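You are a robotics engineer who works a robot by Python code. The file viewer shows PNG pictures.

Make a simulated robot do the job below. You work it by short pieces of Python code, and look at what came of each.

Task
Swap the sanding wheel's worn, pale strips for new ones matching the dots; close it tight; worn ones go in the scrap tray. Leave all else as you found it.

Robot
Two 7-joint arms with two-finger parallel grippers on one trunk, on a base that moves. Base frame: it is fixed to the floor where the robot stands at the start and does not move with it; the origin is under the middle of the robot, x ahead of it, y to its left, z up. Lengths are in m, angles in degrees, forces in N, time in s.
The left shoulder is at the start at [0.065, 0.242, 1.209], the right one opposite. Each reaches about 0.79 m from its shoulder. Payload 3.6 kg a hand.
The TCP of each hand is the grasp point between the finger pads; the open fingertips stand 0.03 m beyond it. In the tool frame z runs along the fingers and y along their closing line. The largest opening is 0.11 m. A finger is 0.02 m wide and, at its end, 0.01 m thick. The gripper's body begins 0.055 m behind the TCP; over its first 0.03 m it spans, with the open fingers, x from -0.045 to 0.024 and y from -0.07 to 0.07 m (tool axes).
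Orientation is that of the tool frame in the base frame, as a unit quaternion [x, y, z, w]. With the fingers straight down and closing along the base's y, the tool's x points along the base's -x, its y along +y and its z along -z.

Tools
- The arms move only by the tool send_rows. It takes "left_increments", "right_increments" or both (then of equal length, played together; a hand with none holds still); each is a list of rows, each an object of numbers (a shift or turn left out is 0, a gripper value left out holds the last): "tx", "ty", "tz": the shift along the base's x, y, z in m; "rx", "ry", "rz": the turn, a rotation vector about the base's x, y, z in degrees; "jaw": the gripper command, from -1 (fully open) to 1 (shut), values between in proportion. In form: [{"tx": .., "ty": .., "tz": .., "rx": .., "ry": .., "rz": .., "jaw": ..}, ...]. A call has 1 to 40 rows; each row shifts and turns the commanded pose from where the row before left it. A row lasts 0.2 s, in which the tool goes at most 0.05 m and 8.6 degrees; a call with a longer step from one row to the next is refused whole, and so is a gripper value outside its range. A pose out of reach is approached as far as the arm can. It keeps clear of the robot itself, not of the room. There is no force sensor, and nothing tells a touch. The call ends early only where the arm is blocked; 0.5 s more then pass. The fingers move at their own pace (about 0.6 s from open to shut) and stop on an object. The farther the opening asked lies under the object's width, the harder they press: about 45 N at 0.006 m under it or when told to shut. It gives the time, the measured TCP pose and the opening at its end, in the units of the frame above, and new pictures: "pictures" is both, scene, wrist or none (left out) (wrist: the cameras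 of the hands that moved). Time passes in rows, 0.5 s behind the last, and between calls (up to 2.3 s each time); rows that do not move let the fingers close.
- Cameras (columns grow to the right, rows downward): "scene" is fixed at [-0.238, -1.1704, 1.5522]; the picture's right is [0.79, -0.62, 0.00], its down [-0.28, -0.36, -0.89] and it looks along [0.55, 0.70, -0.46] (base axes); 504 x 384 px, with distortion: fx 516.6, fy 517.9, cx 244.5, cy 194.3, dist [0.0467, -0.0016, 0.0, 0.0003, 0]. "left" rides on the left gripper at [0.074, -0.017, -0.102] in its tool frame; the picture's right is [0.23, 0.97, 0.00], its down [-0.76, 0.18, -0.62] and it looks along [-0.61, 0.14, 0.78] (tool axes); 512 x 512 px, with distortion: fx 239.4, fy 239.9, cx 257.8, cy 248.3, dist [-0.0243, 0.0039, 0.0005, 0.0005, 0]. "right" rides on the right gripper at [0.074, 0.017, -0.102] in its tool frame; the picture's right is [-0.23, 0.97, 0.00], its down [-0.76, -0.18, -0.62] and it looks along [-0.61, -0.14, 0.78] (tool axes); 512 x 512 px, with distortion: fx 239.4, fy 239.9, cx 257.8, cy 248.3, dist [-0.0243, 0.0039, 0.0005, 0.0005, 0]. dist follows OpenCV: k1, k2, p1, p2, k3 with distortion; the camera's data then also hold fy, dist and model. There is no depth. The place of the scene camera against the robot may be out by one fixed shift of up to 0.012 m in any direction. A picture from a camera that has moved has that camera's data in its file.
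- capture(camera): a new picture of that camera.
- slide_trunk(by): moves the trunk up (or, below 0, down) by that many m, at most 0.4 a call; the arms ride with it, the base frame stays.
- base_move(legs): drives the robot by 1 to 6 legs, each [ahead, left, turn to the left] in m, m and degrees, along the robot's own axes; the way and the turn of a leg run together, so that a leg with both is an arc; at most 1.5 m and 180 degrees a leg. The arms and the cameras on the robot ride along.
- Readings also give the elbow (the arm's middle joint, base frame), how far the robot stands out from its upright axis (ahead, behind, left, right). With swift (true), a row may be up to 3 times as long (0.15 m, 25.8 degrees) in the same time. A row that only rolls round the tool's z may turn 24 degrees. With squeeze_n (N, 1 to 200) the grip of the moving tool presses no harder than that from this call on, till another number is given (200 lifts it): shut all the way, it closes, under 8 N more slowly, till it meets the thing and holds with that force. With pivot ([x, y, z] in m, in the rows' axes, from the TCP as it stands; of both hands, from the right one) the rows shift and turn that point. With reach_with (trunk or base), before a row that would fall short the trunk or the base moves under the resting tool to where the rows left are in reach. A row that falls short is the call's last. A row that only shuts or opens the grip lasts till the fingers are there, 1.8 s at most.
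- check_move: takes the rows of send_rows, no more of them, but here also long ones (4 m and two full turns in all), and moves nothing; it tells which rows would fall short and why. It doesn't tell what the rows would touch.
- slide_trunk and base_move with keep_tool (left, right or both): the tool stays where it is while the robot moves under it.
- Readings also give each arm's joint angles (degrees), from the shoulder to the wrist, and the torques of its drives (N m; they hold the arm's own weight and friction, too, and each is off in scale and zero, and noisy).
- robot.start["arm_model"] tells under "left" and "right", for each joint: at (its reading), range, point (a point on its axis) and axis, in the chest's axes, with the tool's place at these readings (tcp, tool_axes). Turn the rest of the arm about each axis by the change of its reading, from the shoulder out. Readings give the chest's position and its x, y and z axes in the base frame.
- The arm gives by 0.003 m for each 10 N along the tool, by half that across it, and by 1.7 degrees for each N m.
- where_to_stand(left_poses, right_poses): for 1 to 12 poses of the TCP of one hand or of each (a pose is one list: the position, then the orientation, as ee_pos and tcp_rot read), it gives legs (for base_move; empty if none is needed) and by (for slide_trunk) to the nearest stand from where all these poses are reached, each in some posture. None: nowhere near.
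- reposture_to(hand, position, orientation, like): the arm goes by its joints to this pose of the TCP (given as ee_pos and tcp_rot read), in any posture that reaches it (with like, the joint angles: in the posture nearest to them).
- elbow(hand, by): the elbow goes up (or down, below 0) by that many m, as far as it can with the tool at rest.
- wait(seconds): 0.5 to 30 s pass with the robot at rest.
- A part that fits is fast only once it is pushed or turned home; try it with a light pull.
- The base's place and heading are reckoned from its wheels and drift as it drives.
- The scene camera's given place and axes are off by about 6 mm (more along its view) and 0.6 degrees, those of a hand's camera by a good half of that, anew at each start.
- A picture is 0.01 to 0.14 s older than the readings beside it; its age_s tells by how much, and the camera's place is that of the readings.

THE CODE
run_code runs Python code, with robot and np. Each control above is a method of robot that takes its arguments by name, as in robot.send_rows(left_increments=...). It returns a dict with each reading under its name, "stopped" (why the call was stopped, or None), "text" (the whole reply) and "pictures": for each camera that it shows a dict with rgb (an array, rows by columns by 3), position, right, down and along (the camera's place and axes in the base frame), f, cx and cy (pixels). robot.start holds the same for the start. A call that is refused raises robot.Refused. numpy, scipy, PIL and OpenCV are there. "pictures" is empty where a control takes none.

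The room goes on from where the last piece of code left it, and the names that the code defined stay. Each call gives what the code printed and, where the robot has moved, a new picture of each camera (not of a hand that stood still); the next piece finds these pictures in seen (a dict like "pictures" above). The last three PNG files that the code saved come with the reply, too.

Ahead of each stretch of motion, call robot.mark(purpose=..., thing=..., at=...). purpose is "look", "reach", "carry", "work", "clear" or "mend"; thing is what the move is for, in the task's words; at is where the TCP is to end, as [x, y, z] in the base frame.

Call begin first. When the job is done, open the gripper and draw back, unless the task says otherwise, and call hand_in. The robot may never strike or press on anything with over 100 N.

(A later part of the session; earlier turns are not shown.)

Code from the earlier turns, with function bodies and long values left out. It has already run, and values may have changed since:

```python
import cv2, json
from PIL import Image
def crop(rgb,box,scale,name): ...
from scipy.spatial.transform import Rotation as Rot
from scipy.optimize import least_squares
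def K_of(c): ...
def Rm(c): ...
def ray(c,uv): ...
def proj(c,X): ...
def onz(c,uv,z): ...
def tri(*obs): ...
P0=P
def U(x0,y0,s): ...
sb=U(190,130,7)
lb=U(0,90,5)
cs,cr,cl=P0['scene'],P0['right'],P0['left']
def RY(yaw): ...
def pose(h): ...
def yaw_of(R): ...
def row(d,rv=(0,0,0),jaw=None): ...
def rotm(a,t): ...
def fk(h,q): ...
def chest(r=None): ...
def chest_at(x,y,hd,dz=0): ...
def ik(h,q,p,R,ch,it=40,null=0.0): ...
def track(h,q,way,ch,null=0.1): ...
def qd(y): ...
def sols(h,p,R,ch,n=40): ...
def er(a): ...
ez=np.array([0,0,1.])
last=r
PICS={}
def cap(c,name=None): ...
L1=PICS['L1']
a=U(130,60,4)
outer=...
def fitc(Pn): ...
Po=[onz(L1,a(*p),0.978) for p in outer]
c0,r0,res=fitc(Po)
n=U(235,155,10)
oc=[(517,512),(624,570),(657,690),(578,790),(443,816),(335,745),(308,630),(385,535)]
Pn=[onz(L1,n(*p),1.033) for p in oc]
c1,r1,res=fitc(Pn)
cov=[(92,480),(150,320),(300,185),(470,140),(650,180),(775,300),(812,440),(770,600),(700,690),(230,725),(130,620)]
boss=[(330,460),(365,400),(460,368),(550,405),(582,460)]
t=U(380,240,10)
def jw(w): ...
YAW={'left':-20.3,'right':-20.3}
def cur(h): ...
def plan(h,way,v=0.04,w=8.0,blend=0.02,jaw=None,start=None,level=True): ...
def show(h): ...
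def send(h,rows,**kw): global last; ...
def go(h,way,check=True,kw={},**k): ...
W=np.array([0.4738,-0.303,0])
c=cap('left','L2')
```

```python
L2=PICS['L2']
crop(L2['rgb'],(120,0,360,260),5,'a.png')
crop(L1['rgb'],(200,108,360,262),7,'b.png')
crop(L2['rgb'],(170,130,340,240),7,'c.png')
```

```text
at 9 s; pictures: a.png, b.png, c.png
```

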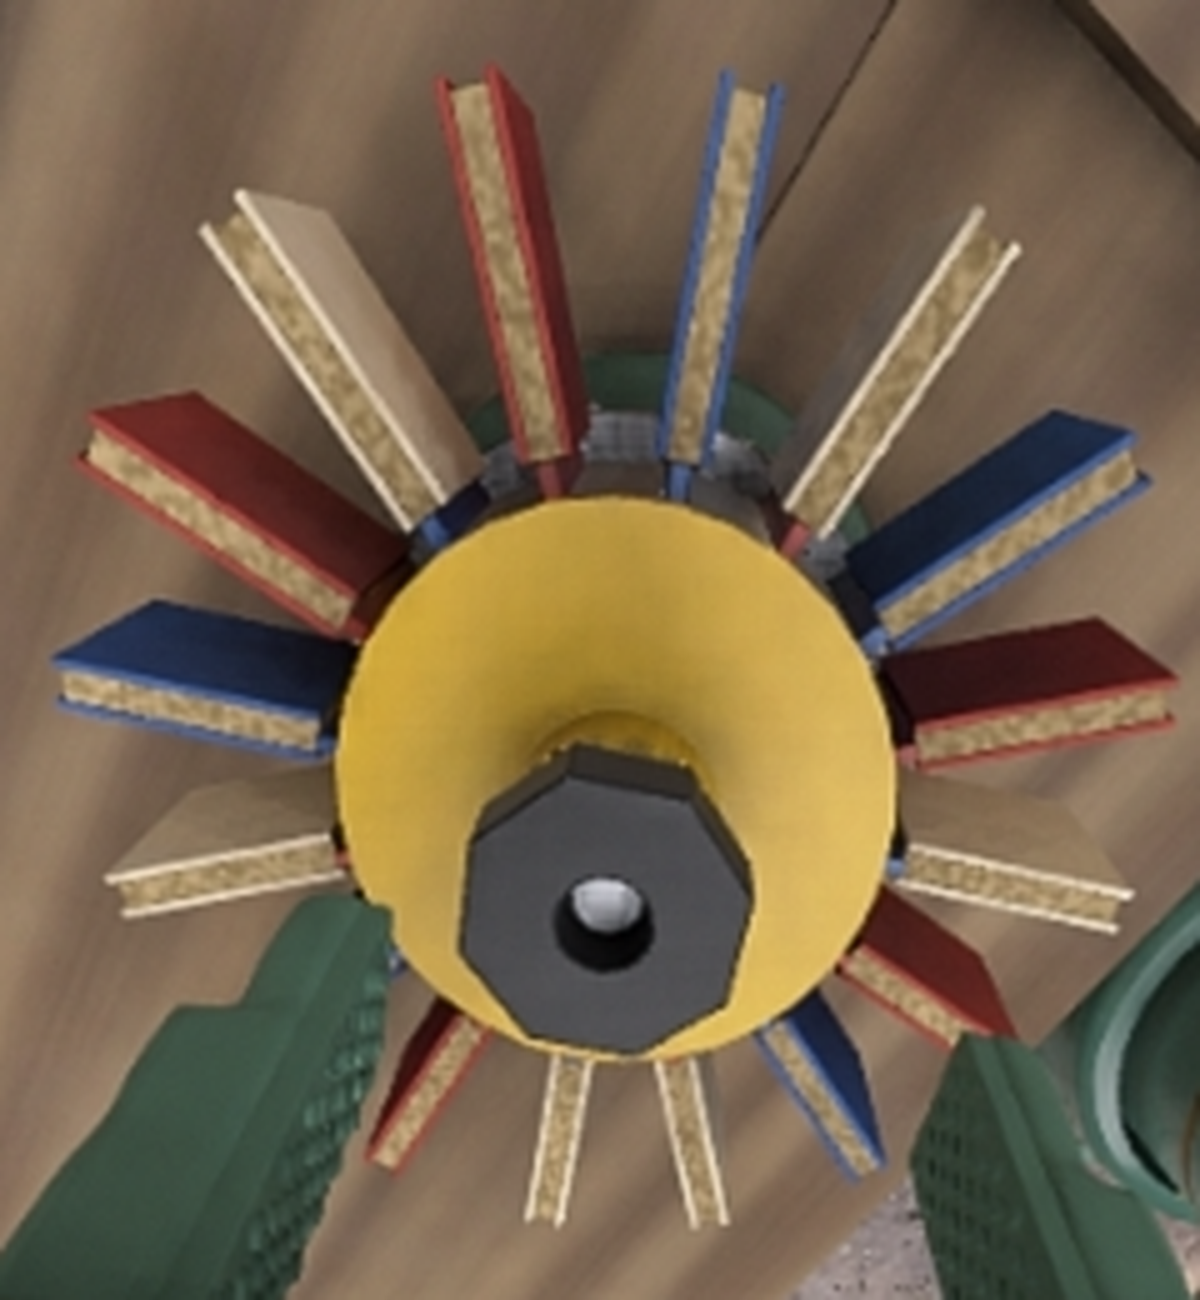

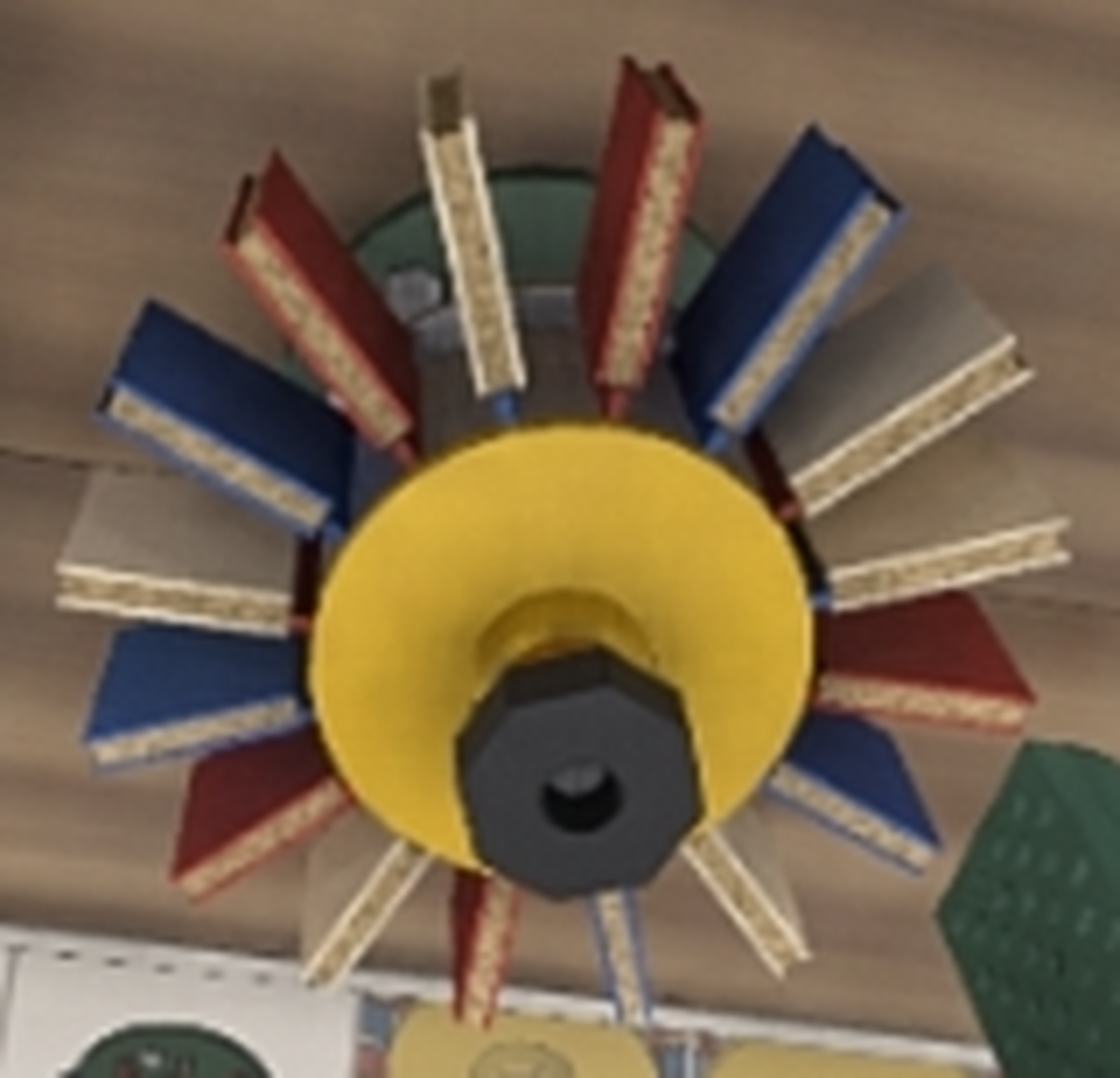

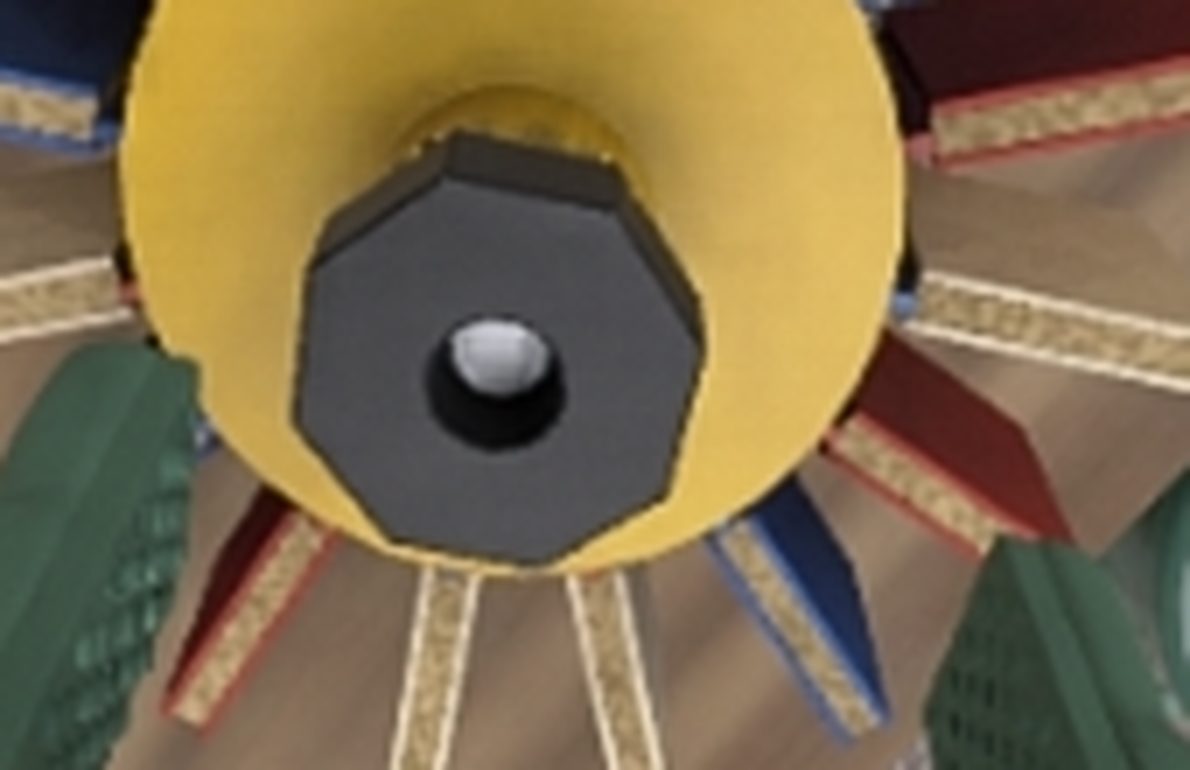

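```python
A2=U(120,0,5);B1=U(200,108,7);C2=U(170,130,7)
tips={'L2':{k:A2(*p) for k,p in {12:(754,78),13:(466,72.5),14:(222,210.5),15:(85.5,435.5),0:(55.5,681.5),1:(115,896.5),3:(384,1166),4:(544,1224.5),5:(710.5,1225.5),6:(870.5,1172.5),8:(1124.5,912),9:(1177,701),10:(1144,458),11:(1000,227)}.items()},
'L1':{k:B1(*p) for k,p in {8:(447,123.5),7:(682,116),6:(887,199),5:(1022.5,355.5),4:(1068.5,539),3:(1031.5,715),2:(930.5,861),1:(795.5,966.5),0:(635,1026),15:(474,1026),14:(318.5,981),13:(183.5,891.5),12:(91,758),11:(57,586),10:(105,395.5),9:(241,233.5)}.items()}}
nutc={'L2':C2(496,382),'L1':B1(582,795)}
def corr(c,x):
    c=dict(c); R=Rot.from_matrix(Rm(c)).as_matrix(); R2=Rot.from_rotvec(x[3:6]).as_matrix()@R
    c['position']=np.array(c['position'])+R.T@x[:3]; c['right'],c['down'],c['along']=R2; return c
def resid(x):
    out=[]
    for nme in tips:
        c=corr(PICS[nme],x[:6])
        for k,uv in tips[nme].items(): out+=list((proj(c,np.r_[x[6:9]]+x[9]*er(x[10]+22.5*k))[0]-uv)/0.5)
        out+=list((proj(c,[x[6],x[7],x[11]])[0]-nutc[nme])/0.4)
    return np.r_[out,x[:3]/0.002,x[3:6]/np.radians(0.25)]
s=least_squares(resid,[0,0,0,0,0,0,0.474,-0.303,0.978,0.093,6.5,1.028],x_scale=[.001]*10+[.1,.001])
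print(s.x, np.degrees(s.x[3:6]),np.sqrt(np.mean(s.fun**2))); print(np.sqrt(np.diag(np.linalg.inv(s.jac.T@s.jac))))
XL=s.x[:6]
p,y,R=cur('left'); w=last['left_width']
for cc in (L2,corr(L2,XL)):
    uv=proj(cc,[p+R.apply(v) for v in [(0.01,-w/2,0.03),(0.01,w/2,0.03),(-0.01,w/2,0.03)]]); print((uv-[170,130]+.5)*7)
c2=corr(L2,XL)
oc=[(443,176),(617,210),(704,352),(668,497),(545,564),(392,542),(293,415),(308,270)]
Pn=[onz(c2,C2(*q),s.x[11]) for q in oc]; c1,r1,res=fitc(Pn); print(c1,r1,[round(float(np.degrees(np.arctan2(q[1]-c1[1],q[0]-c1[0])))%45,1) for q in Pn])
for z in (1.012,1.015,1.018): print(z,onz(c2,C2(455,130),z),Pn[0])
for z in (1.012,1.015,1.018,1.021): print('spindle',z,onz(c2,C2(500,355),z))
```

```text
[ 0.0021  0.003   0.0024  0.0053 -0.0025 -0.0015  0.4808 -0.3008  0.9767  0.0934  6.6425  1.027 ] [ 0.3056 -0.1417 -0.0863] 0.5703549129269533
[0.0007 0.0015 0.0017 0.0025 0.0031 0.0037 0.0004 0.0003 0.0026 0.0007 0.2521 0.0025]
[[248.9991 378.0971]
 [989.3087 534.5794]
 [915.0439 715.2296]]
[[211.0798 324.5666]
 [966.4794 485.8455]
 [892.6208 672.3918]]
[ 0.4808 -0.3003] 0.02095474880724086 [30.2, 29.3, 28.6, 28.6, 31.0, 29.9, 27.4, 30.1]
1.012 [ 0.4912 -0.3181  1.012 ] [ 0.4913 -0.3183  1.027 ]
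1.015 [ 0.4913 -0.319   1.015 ] [ 0.4913 -0.3183  1.027 ]
1.018 [ 0.4913 -0.3199  1.018 ] [ 0.4913 -0.3183  1.027 ]
spindle 1.012 [ 0.4803 -0.2972  1.012 ]
spindle 1.015 [ 0.4806 -0.2984  1.015 ]
spindle 1.018 [ 0.4808 -0.2997  1.018 ]
spindle 1.021 [ 0.481 -0.301  1.021]
at 9 s; pictures: none, as the robot has not moved
```

```python
for nme in tips:
    c=PICS[nme]
    for z in (0.974,0.978,0.982):
        Po=[onz(c,uv,z) for uv in tips[nme].values()]; c0,r0,res=fitc(Po); print(nme,z,c0,round(r0,4),res.std().round(4),onz(c,nutc[nme],z+0.05))
    print(c['position'],c['age_s'])
def overlay(c,pts,box,scale,name,lines=(),col=(0,255,0)):
    x0,y0,x1,y1=box
    im=np.array(Image.fromarray(c['rgb'][y0:y1,x0:x1]).resize((int((x1-x0)*scale),int((y1-y0)*scale)),Image.LANCZOS))
    f=lambda X:((proj(c,X)-[x0,y0]+.5)*scale-.5)
    if len(pts):
        for u in f(pts): cv2.circle(im,(int(round(u[0])),int(round(u[1]))),3,col,-1)
    for L in lines: cv2.polylines(im,[np.round(f(L)*16).astype(np.int32)],False,col,1,cv2.LINE_AA,4)
    Image.fromarray(im).save(name)
def fingers(p,R,w):
    out=[]
    for sg in (-1,1):
        out.append([p+R.apply(v) for v in [(0.01,sg*w/2,-0.02),(0.01,sg*w/2,0.03),(-0.01,sg*w/2,0.03),(-0.01,sg*w/2,-0.02)]])
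        out.append([p+R.apply(v) for v in [(0.01,sg*w/2,0.03),(0.01,sg*(w/2+0.01),0.03),(0.01,sg*(w/2+0.01),0.0)]])
    return out
overlay(L2,[],(110,160,370,310),4.5,'a.png',fingers(p,R,w))
overlay(L1,[],(60,150,420,320),3.5,'b.png',fingers(np.array([0.4019,-0.3237,1.1588]),RY(-20.35),0.11))
c=cap('left'); print(c['position'],L2['position'],np.abs(c['rgb'].astype(int)-L2['rgb']).mean())
```

```text
L2 0.974 [ 0.4851 -0.3038] 0.0945 0.0004 [ 0.4848 -0.3031  1.024 ]
L2 0.978 [ 0.4853 -0.3052] 0.0927 0.0004 [ 0.4851 -0.3048  1.028 ]
L2 0.982 [ 0.4855 -0.3065] 0.0909 0.0003 [ 0.4854 -0.3066  1.032 ]
[ 0.496  -0.3728  1.1845] 0.042
L1 0.974 [ 0.4759 -0.3031] 0.0938 0.0005 [ 0.4766 -0.3027  1.024 ]
L1 0.978 [ 0.4738 -0.3032] 0.0925 0.0005 [ 0.474  -0.3028  1.028 ]
L1 0.982 [ 0.4717 -0.3033] 0.0912 0.0005 [ 0.4715 -0.303   1.032 ]
[ 0.3256 -0.3122  1.2614] 0.049
[ 0.496  -0.3728  1.1845] [ 0.496  -0.3728  1.1845] 3.5258471171061196
at 9 s; pictures: a.png, b.png
```

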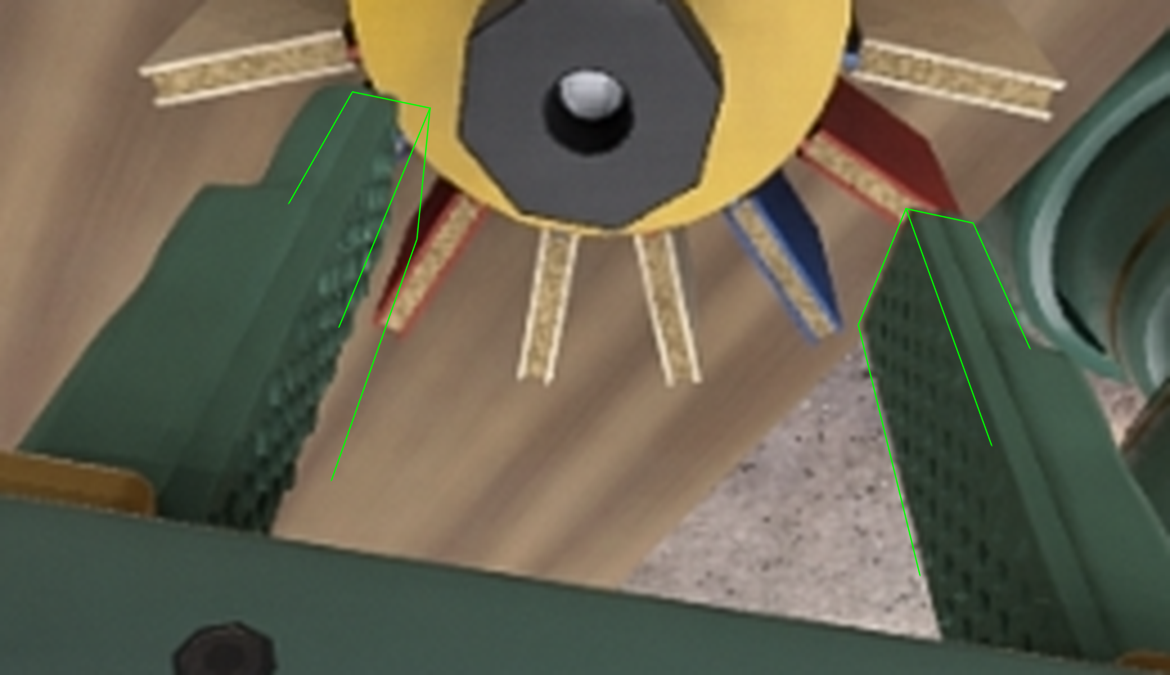

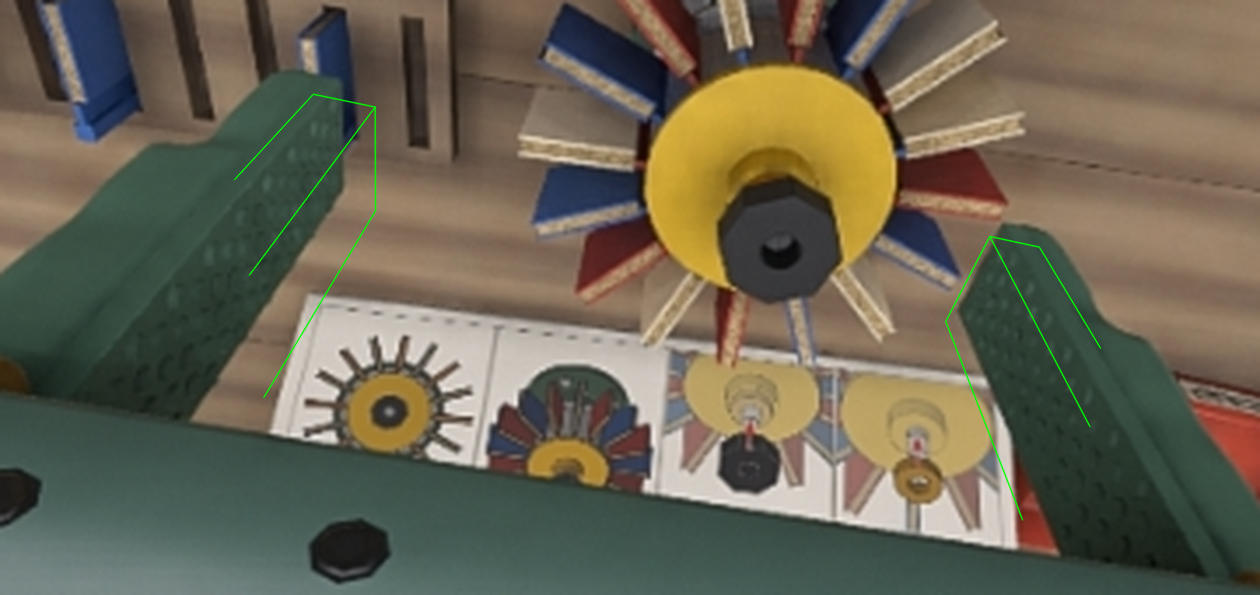

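```python
def sheet(items,name,scale):
    ims=[np.array(Image.fromarray(c['rgb'][y0:y1,x0:x1]).resize((int((x1-x0)*scale),int((y1-y0)*scale)),Image.BICUBIC)) for c,(x0,y0,x1,y1) in items]
    Image.fromarray(np.hstack(ims)).save(name)
sheet([(L2,(160,170,210,230)),(L2,(290,195,340,255))],'a.png',12)
sheet([(cl,(120,160,170,220)),(cl,(325,200,375,260))],'b.png',12)
sheet([(L1,(120,160,170,220)),(L1,(325,200,375,260))],'c.png',12)
```

```text
at 9 s; pictures: a.png, b.png, c.png
```

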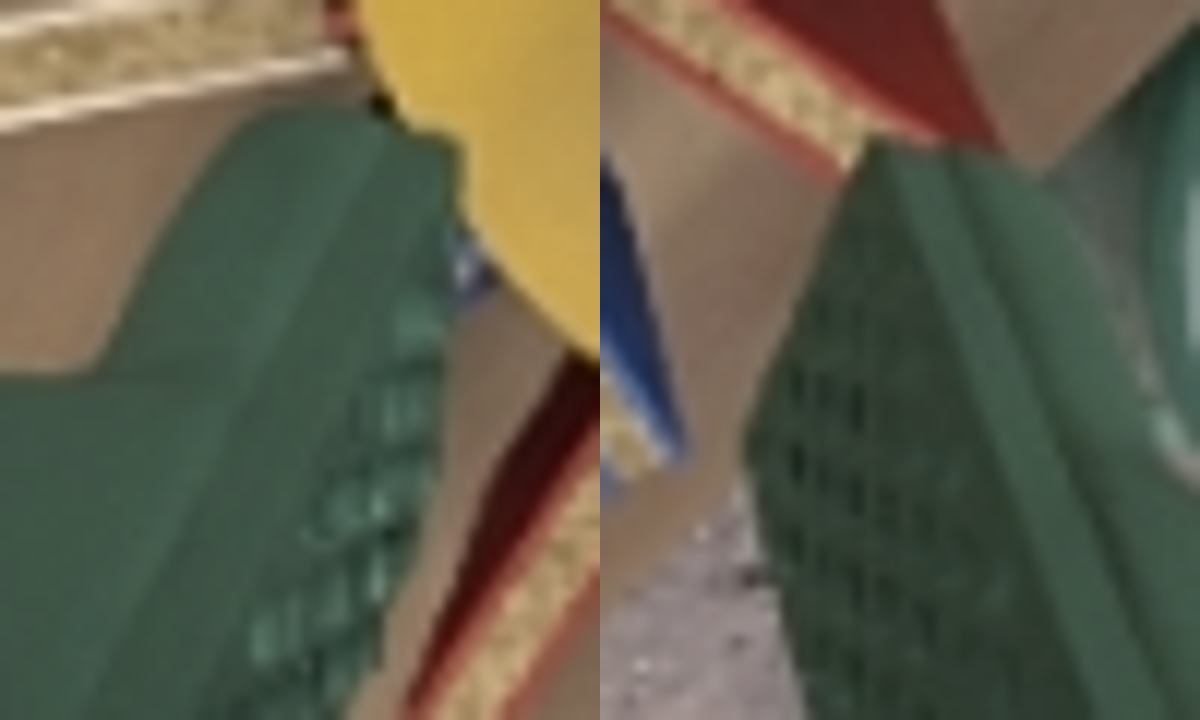

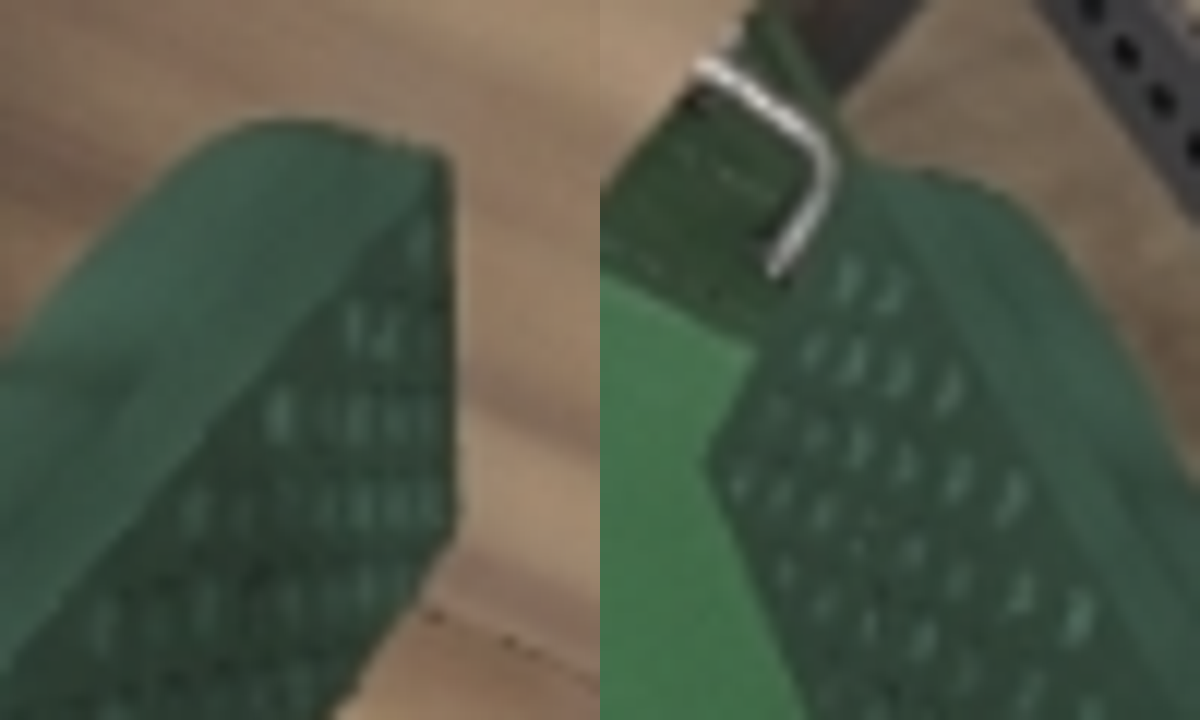

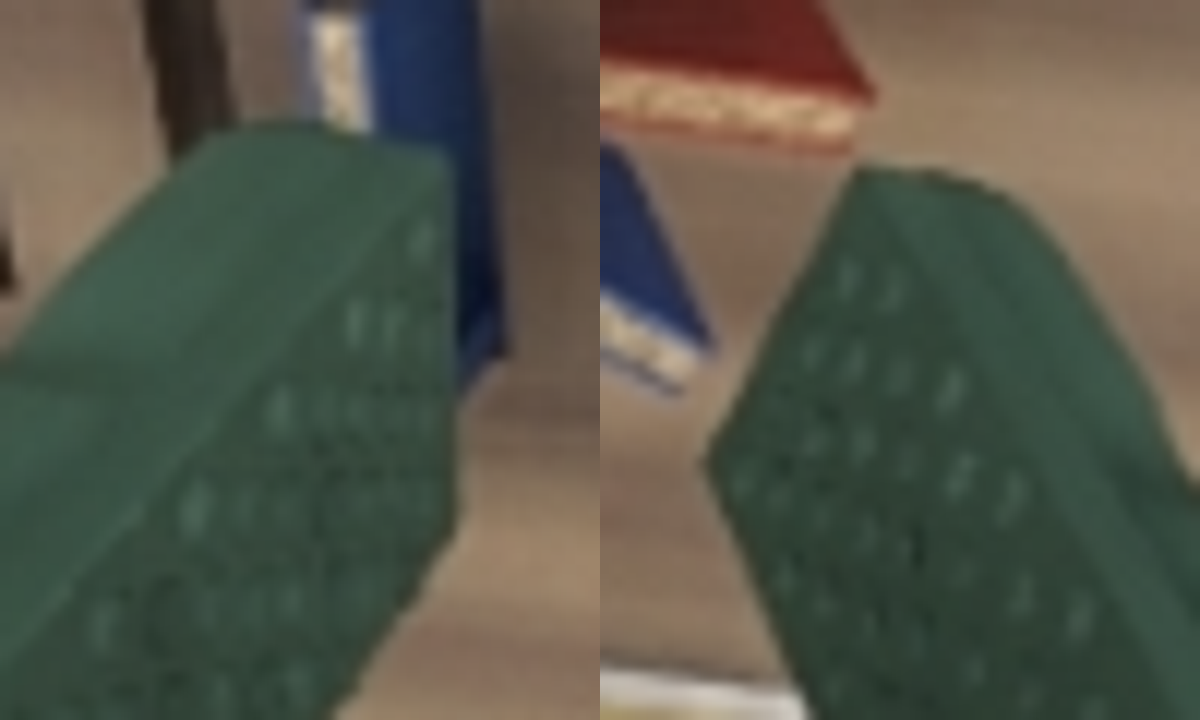

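```python
MT={'left':np.array([0.074,-0.0173,-0.102]),'right':np.array([0.074,0.0173,-0.102])}
def nominal(h):
    al=np.array([-0.6072,0.1424 if h=='left' else -0.1424,0.7817]); al/=np.linalg.norm(al)
    rt=np.cross(al,[0,0,1.]); rt/=np.linalg.norm(rt); rt*=np.sign(rt[1]); dn=np.cross(al,rt)
    c=dict(P0[h]); c.update(position=MT[h],right=rt,down=dn,along=al); return c
NOM={h:nominal(h) for h in MT}
print(Rm(NOM['left']))
def tcp_c(c,h):
    R=Rot.from_matrix(Rm(c).T@Rm(NOM[h])); return np.array(c['position'])-R.apply(MT[h]),R
fL=[((1,-1,0.0657),U(160,170,12)(462,145)),((1,1,0.0657),U(290,195,12)(272,133)),((-1,1,0.0657),U(290,195,12)(143,448)),
    ((1,-1,0.11),U(120,160,12)(450,155)),((-1,-1,0.11),U(120,160,12)(459,532)),((1,1,0.11),U(325,200,12)(256,166)),((-1,1,0.11),U(325,200,12)(104,463))]
def shift(c,d):
    c=dict(c); Q=Rot.from_rotvec(d[3:6]).as_matrix(); c['position']=np.array(c['position'])+d[:3]
    for k in ('right','down','along'): c[k]=Q@np.array(c[k])
    return c
def resid(x):
    out=[]
    for i,nme in enumerate(tips):
        d=x[15+6*i:21+6*i]; c=shift(corr(PICS[nme],x[:6]),d); out+=list(d[:3]/0.0005)+list(d[3:]/np.radians(0.1))
        for k,uv in tips[nme].items(): out+=list((proj(c,np.r_[x[6:9]]+x[9]*er(x[10]+22.5*k))[0]-uv)/0.4)
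        out+=list((proj(c,[x[6],x[7],x[11]])[0]-nutc[nme])/0.4)
    c=corr(NOM['left'],x[:6])
    for (sx,sy,w),uv in fL: out+=list((proj(c,[sx*x[13],sy*(w/2+x[14]),x[12]])[0]-uv)/0.4)
    return np.r_[out,x[:3]/0.002,x[3:6]/np.radians(0.25),x[14]/0.0005]
x0=np.r_[0,0,0,0,0,0,0.474,-0.303,0.978,0.093,6.5,1.028,0.025,0.01,0,np.zeros(12)]
s=least_squares(resid,x0,x_scale=[.001]*10+[.1]+[.001]*16)
print(s.x[:15], np.degrees(s.x[3:6]),np.sqrt(np.mean(s.fun**2))); print(np.sqrt(np.diag(np.linalg.inv(s.jac.T@s.jac)))[:15]); print(s.x[15:]); print(s.fun[-21:])
XL=s.x[:6]
pc,Rc=tcp_c(shift(L2,s.x[15:21]),'left'); print('tcp by camera',pc,yaw_of(Rc),'to axis',s.x[6:8]-pc[:2], 'above nut top',pc[2]-s.x[11])
```

```text
[[ 0.2283  0.9736 -0.    ]
 [-0.761   0.1785 -0.6237]
 [-0.6072  0.1424  0.7817]]
[ 0.0022  0.0039  0.0031  0.0033 -0.0025 -0.0018  0.4806 -0.3006  0.9781  0.0928  6.6304  1.0282  0.0244  0.0096  0.0007] [ 0.1913 -0.1423 -0.1019] 0.618053002213008
[0.0004 0.0013 0.0016 0.0023 0.0024 0.0016 0.0006 0.0005 0.0025 0.0005 0.1383 0.0024 0.0021 0.0001 0.0003]
[-0.     -0.     -0.     -0.0001 -0.0003 -0.0001  0.      0.      0.      0.0004 -0.0004  0.0002]
[ 0.0972 -0.574  -0.2451  0.5241 -0.7359 -0.0652  0.0996  0.7648  0.2018 -0.3122  0.9574 -0.2369 -0.3997  0.1159  1.0889  1.956   1.5611  0.7653
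 -0.5693 -0.4076  1.4623]
tcp by camera [ 0.4713 -0.3013  1.0823] 95.79258617598147 to axis [0.0093 0.0006] above nut top 0.05406379544867357
at 9 s; pictures: none, as the robot has not moved
```

```python
W=np.array([0.4806,-0.3006,0]); ZS=0.9781; ZN=1.0282; PH=6.63
def curc(h):
    c=cap(h); p,R=tcp_c(c,h); y=yaw_of(R); y+=360*round((YAW[h]-y)/360); return p,y,R
def goc(h,way,**k): return go(h,way,start=curc(h),**k)
def grip(h,w,**kw): return send(h,[row((0,0,0),jaw=jw(w))],**kw)
robot.mark(purpose="reach",thing="nut of the sanding wheel",at=[0.481,-0.301,1.037])
goc('left',[(W+1.062*ez,-263.1,0.055,0.025),(W+1.037*ez,-263.1,0.055,0.02)])
c=cap('left','L3'); print(tcp_c(c,'left')[0])
c3=corr(c,XL); print('nut predicted',proj(c3,W+ZN*ez))
overlay(c3,[W+ZN*ez],(130,100,390,330),4,'a.png',[[W+ZS*ez+0.05*er(PH+22.5*k),W+ZS*ez+0.0928*er(PH+22.5*k)] for k in range(16)]+[[tcp_c(c,'left')[0]+tcp_c(c,'left')[1].apply([0,0,z]) for z in (0,0.025)]])
```

```text
left t 10.1 p [ 0.4823 -0.3009  1.036 ] yaw -263.2 tilt 0.1 w 0.0544 q [84.3, 16.5, -72.2, 105.5, 132.2, -135.6, -106.3] tq [14.16, -0.24, 6.47, 2.21, -0.04, 0.12, -0.02] stopped None
[ 0.481  -0.3006  1.0358]
nut predicted [[253.7376 223.959 ]]
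at 10 s; pictures: scene, left, a.png
```

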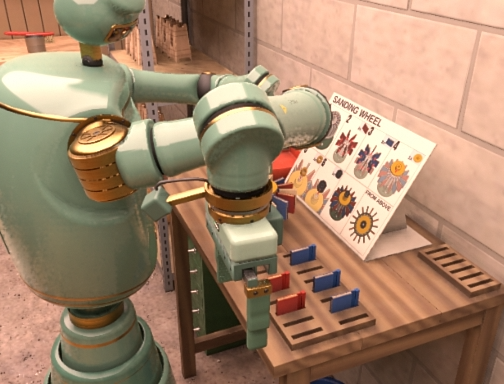

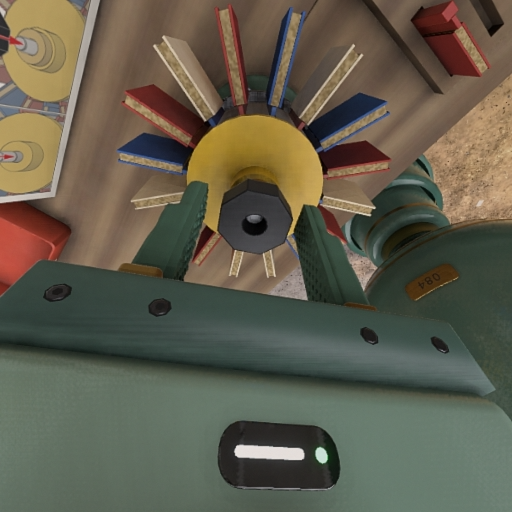

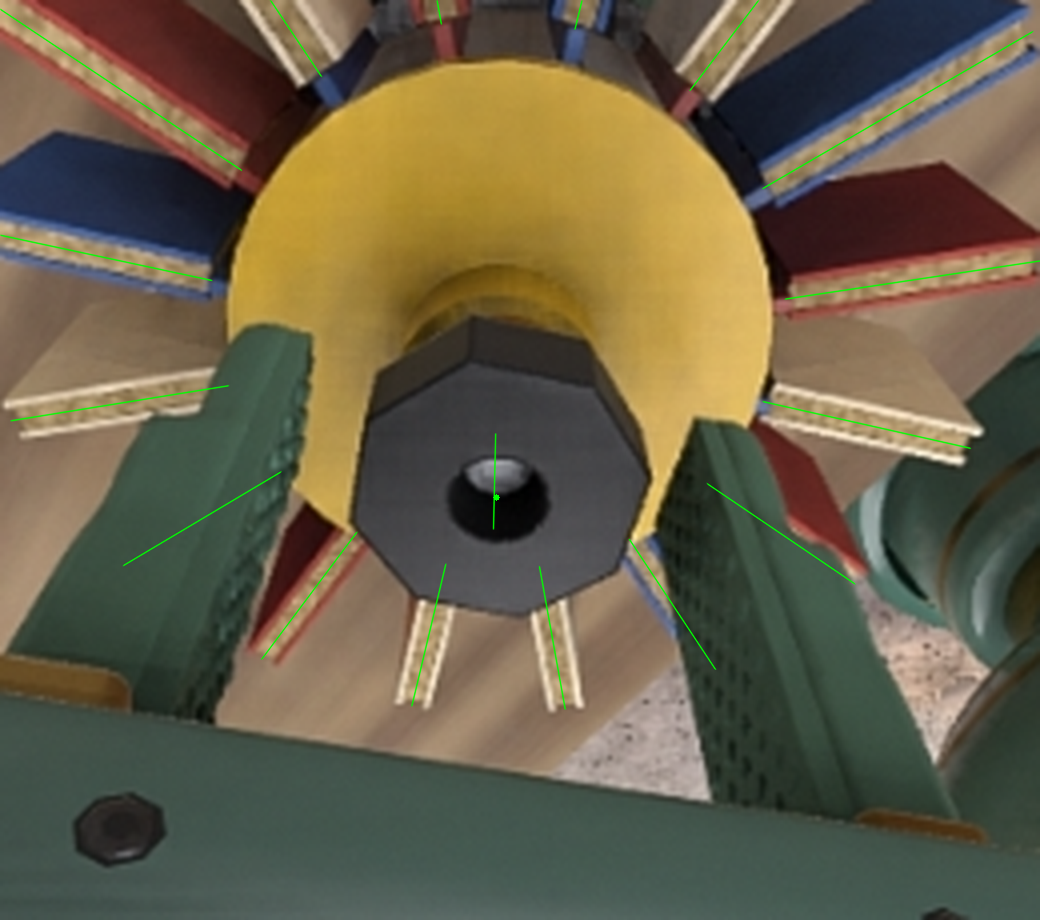

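```python
robot.mark(purpose="work",thing="nut of the sanding wheel",at=[0.481,-0.301,1.037])
send('left',[row((0,0,0),jaw=1)]+[row((0,0,0),(0,0,a)) for a in (3,6,8,6,2)])
def wheel_lines(): return [[W+ZS*ez+0.053*er(PH+22.5*k),W+ZS*ez+0.0928*er(PH+22.5*k)] for k in range(16)]
c=cap('left','L4'); print(tcp_c(c,'left')[0])
overlay(corr(c,XL),[W+ZN*ez],(110,0,400,300),3.5,'a.png',wheel_lines())
```

```text
left t 11.8 p [ 0.4819 -0.301   1.0362] yaw -238.2 tilt 0.4 w 0.0378 q [87.5, 17.4, -76.1, 105.3, 130.4, -129.0, -85.4] tq [14.88, -0.78, 6.91, 1.02, -0.19, 0.02, -0.01] stopped None
[ 0.4812 -0.2997  1.0357]
at 12 s; pictures: scene, left, a.png
```

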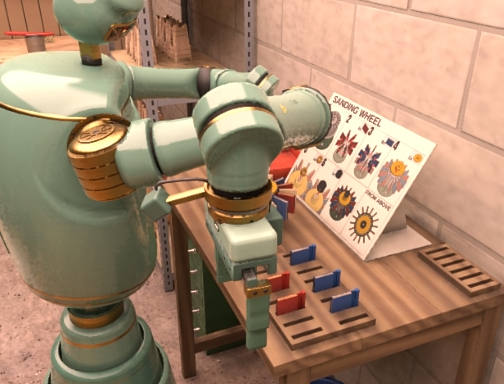

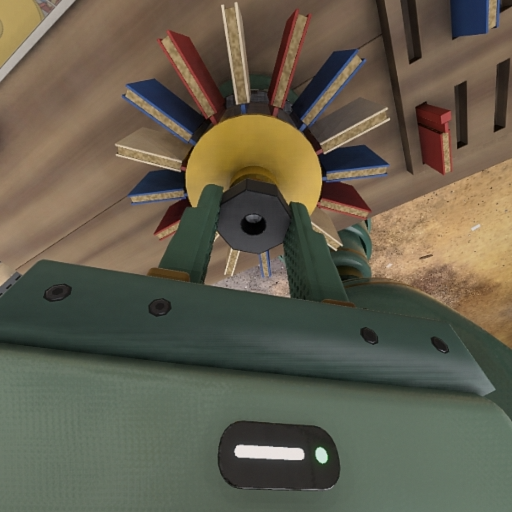

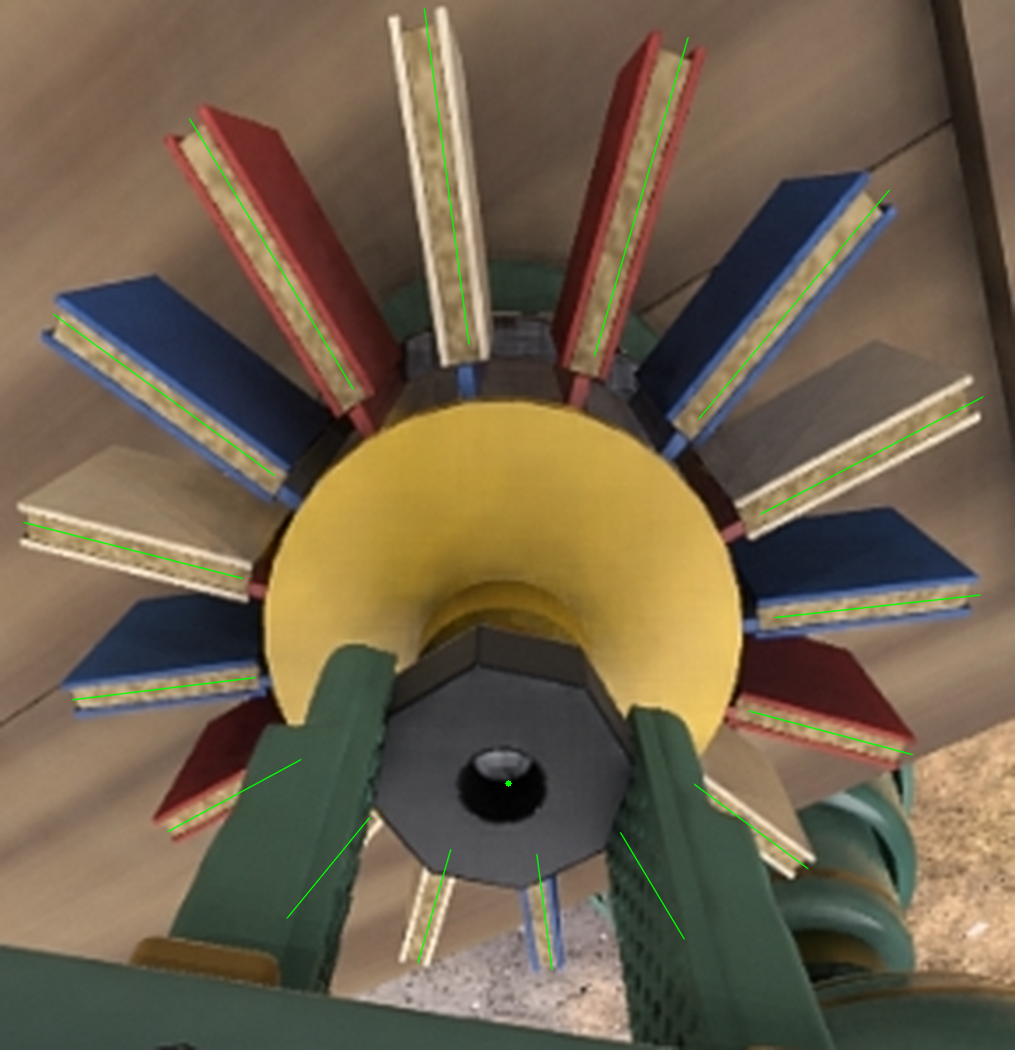

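```python
def rolls(a,mx=20):
    n=max(1,int(np.ceil(abs(a)/mx+1))); w=np.ones(n)
    if n>2: w[0]=w[-1]=0.5
    return [row((0,0,0),(0,0,a*x/w.sum())) for x in w]
for a in (245,265,280): print(a,robot.check_move(left_increments=rolls(a))['text'])
rows=rolls(245)
assert 'every row' in robot.check_move(left_increments=rows)['text']
send('left',rows)
c=cap('left','L5'); print(tcp_c(c,'left')[0])
overlay(corr(c,XL),[W+ZN*ez],(110,0,400,300),3.5,'a.png',wheel_lines())
sheet([(PICS['L4'],(205,160,305,265)),(c,(205,160,305,265))],'b.png',6)
```

```text
245 every row is in reach
265 every row is in reach
280 every row is in reach
left t 15.0 p [ 0.4817 -0.3006  1.0364] yaw 7.0 tilt 0.2 w 0.0378 q [127.2, 11.3, -120.6, 105.3, 135.7, -73.0, 127.0] tq [13.48, 1.45, 5.26, -2.21, 0.05, 0.32, 0.01] stopped None
[ 0.4816 -0.2997  1.0377]
at 15 s; pictures: scene, left, a.png, b.png
```

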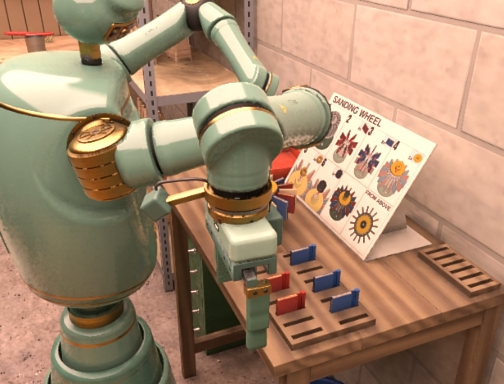

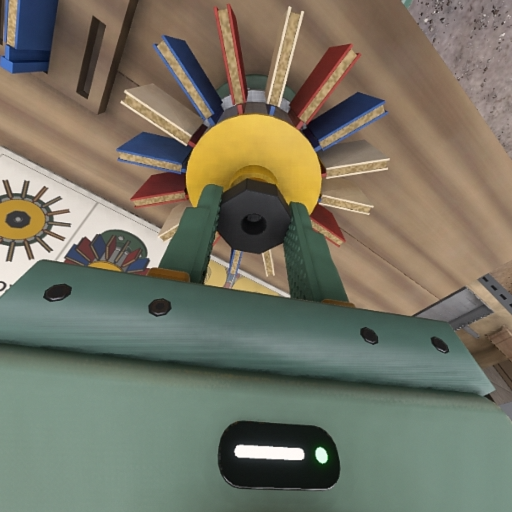

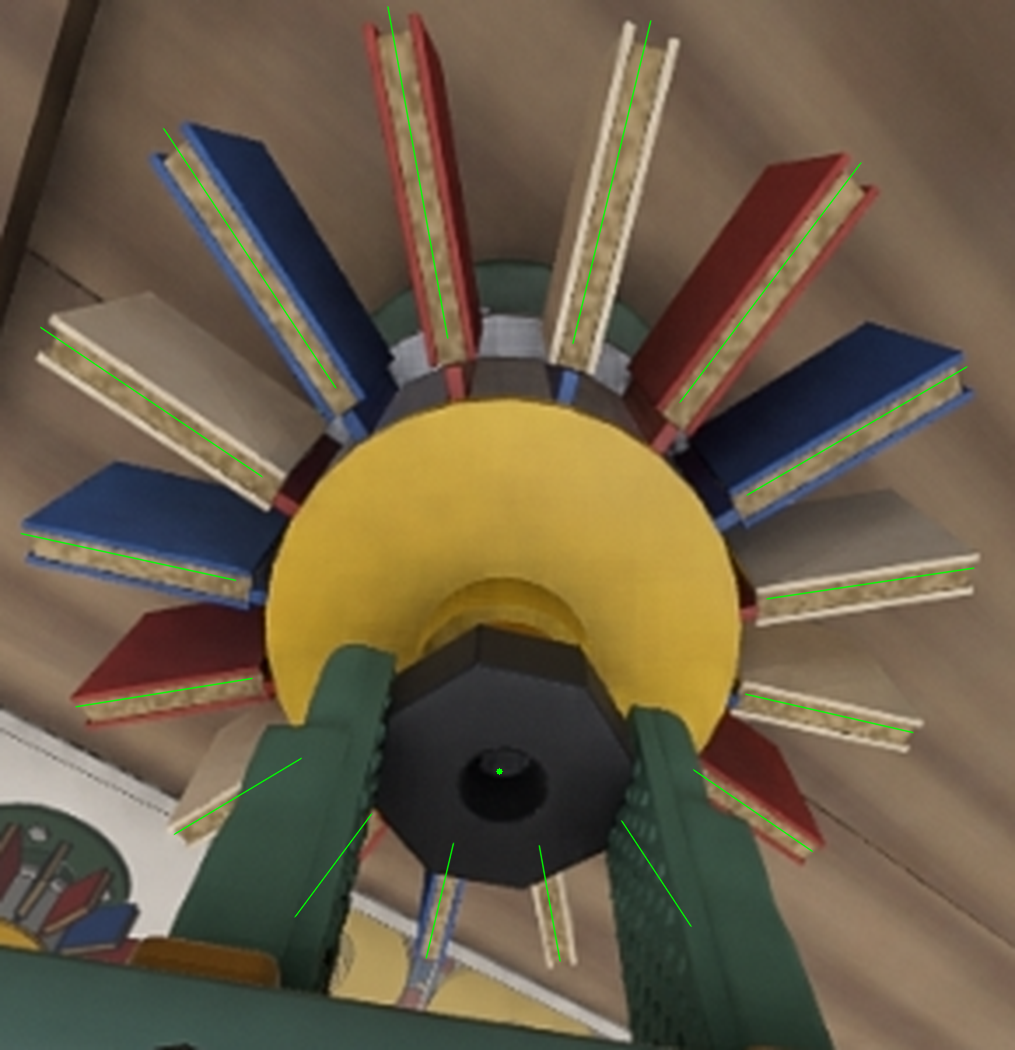

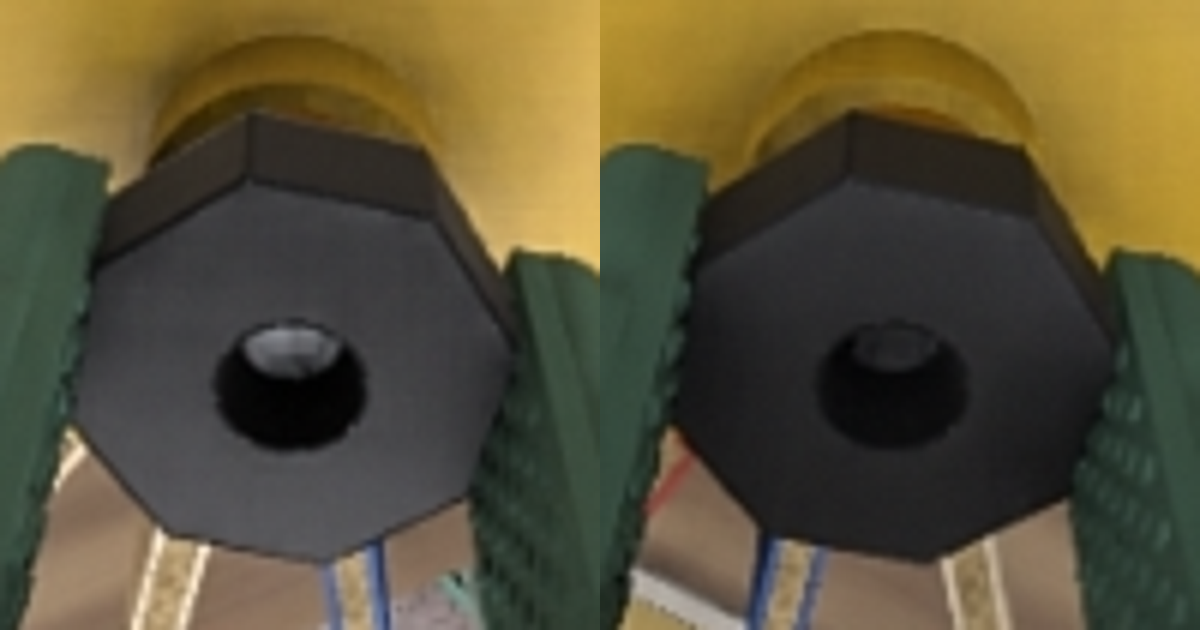

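```python
rows=[row((0,0,0.0006),(0,0,a)) for a in (6,8.4,8.4,8.4,8.4,5.4)]
assert 'every row' in robot.check_move(left_increments=rows)['text']
send('left',rows)
c=cap('left','L6'); print(tcp_c(c,'left')[0])
sheet([(PICS['L5'],(205,105,305,265)),(c,(205,105,305,265))],'b.png',6)
```

```text
left t 16.5 p [ 0.4818 -0.3007  1.0366] yaw 52.2 tilt 0.2 w 0.0378 q [134.9, 6.1, -129.6, 105.4, 142.7, -62.5, 162.6] tq [17.37, 4.3, 5.49, -5.28, -0.2, -0.48, 0.01] stopped None
[ 0.4815 -0.2996  1.0374]
at 16 s; pictures: scene, left, b.png
```

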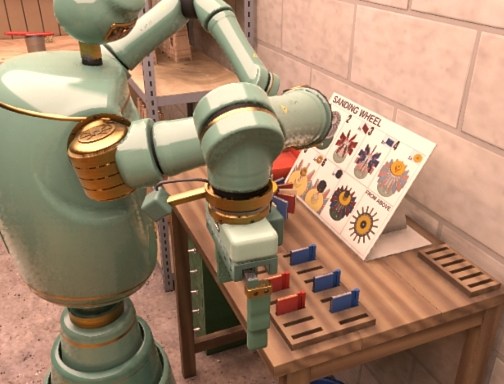

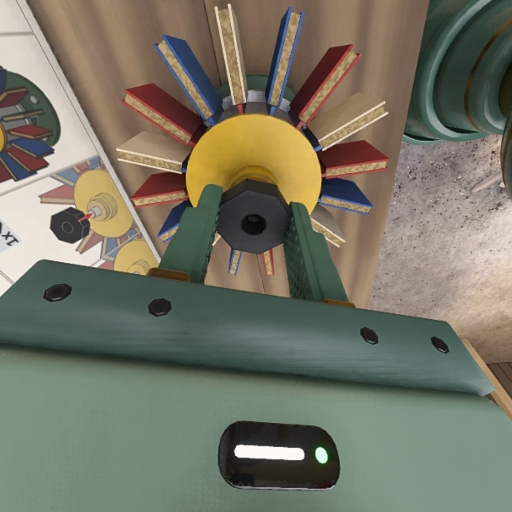

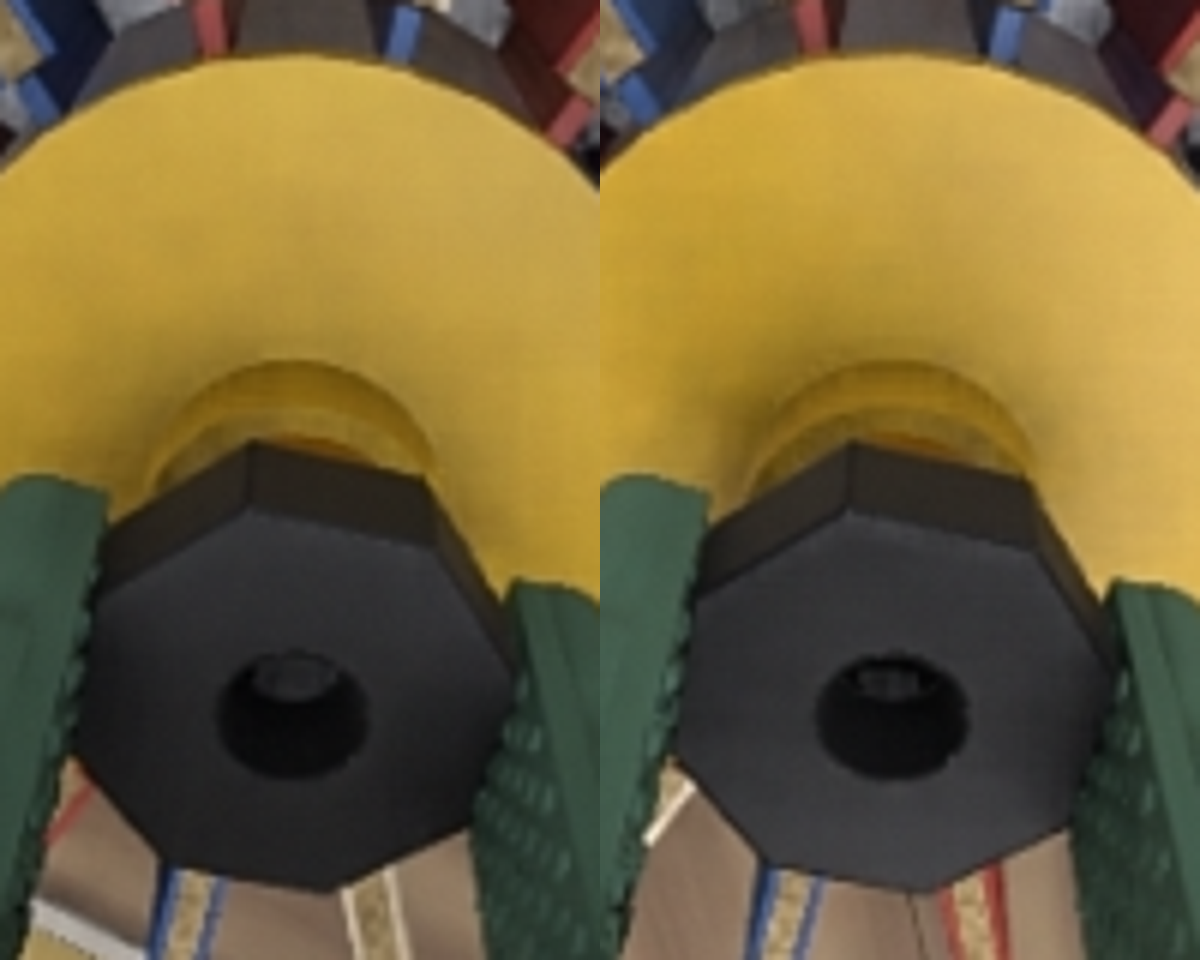

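```python
robot.mark(purpose="work",thing="nut of the sanding wheel",at=[0.481,-0.301,1.038])
rows=[row((0,0,-0.0025),jaw=jw(0.054)),row((0,0,0))]+rolls(-360,22)
print(robot.check_move(left_increments=rows)['text'])
assert 'every row' in robot.check_move(left_increments=rows)['text']
send('left',rows)
c=cap('left','L7'); print(tcp_c(c,'left')[0])
sheet([(PICS['L3'],(195,105,315,265)),(c,(195,105,315,265))],'b.png',5)
```

```text
every row is in reach
left t 20.9 p [ 0.4833 -0.3013  1.0366] yaw -308.3 tilt 0.2 w 0.0538 q [80.9, 15.0, -68.3, 105.3, 134.7, -143.2, -146.7] tq [14.01, -1.59, 6.62, 2.2, 0.11, 0.04, -0.01] stopped None
[ 0.4823 -0.3003  1.0372]
at 21 s; pictures: scene, left, b.png
```

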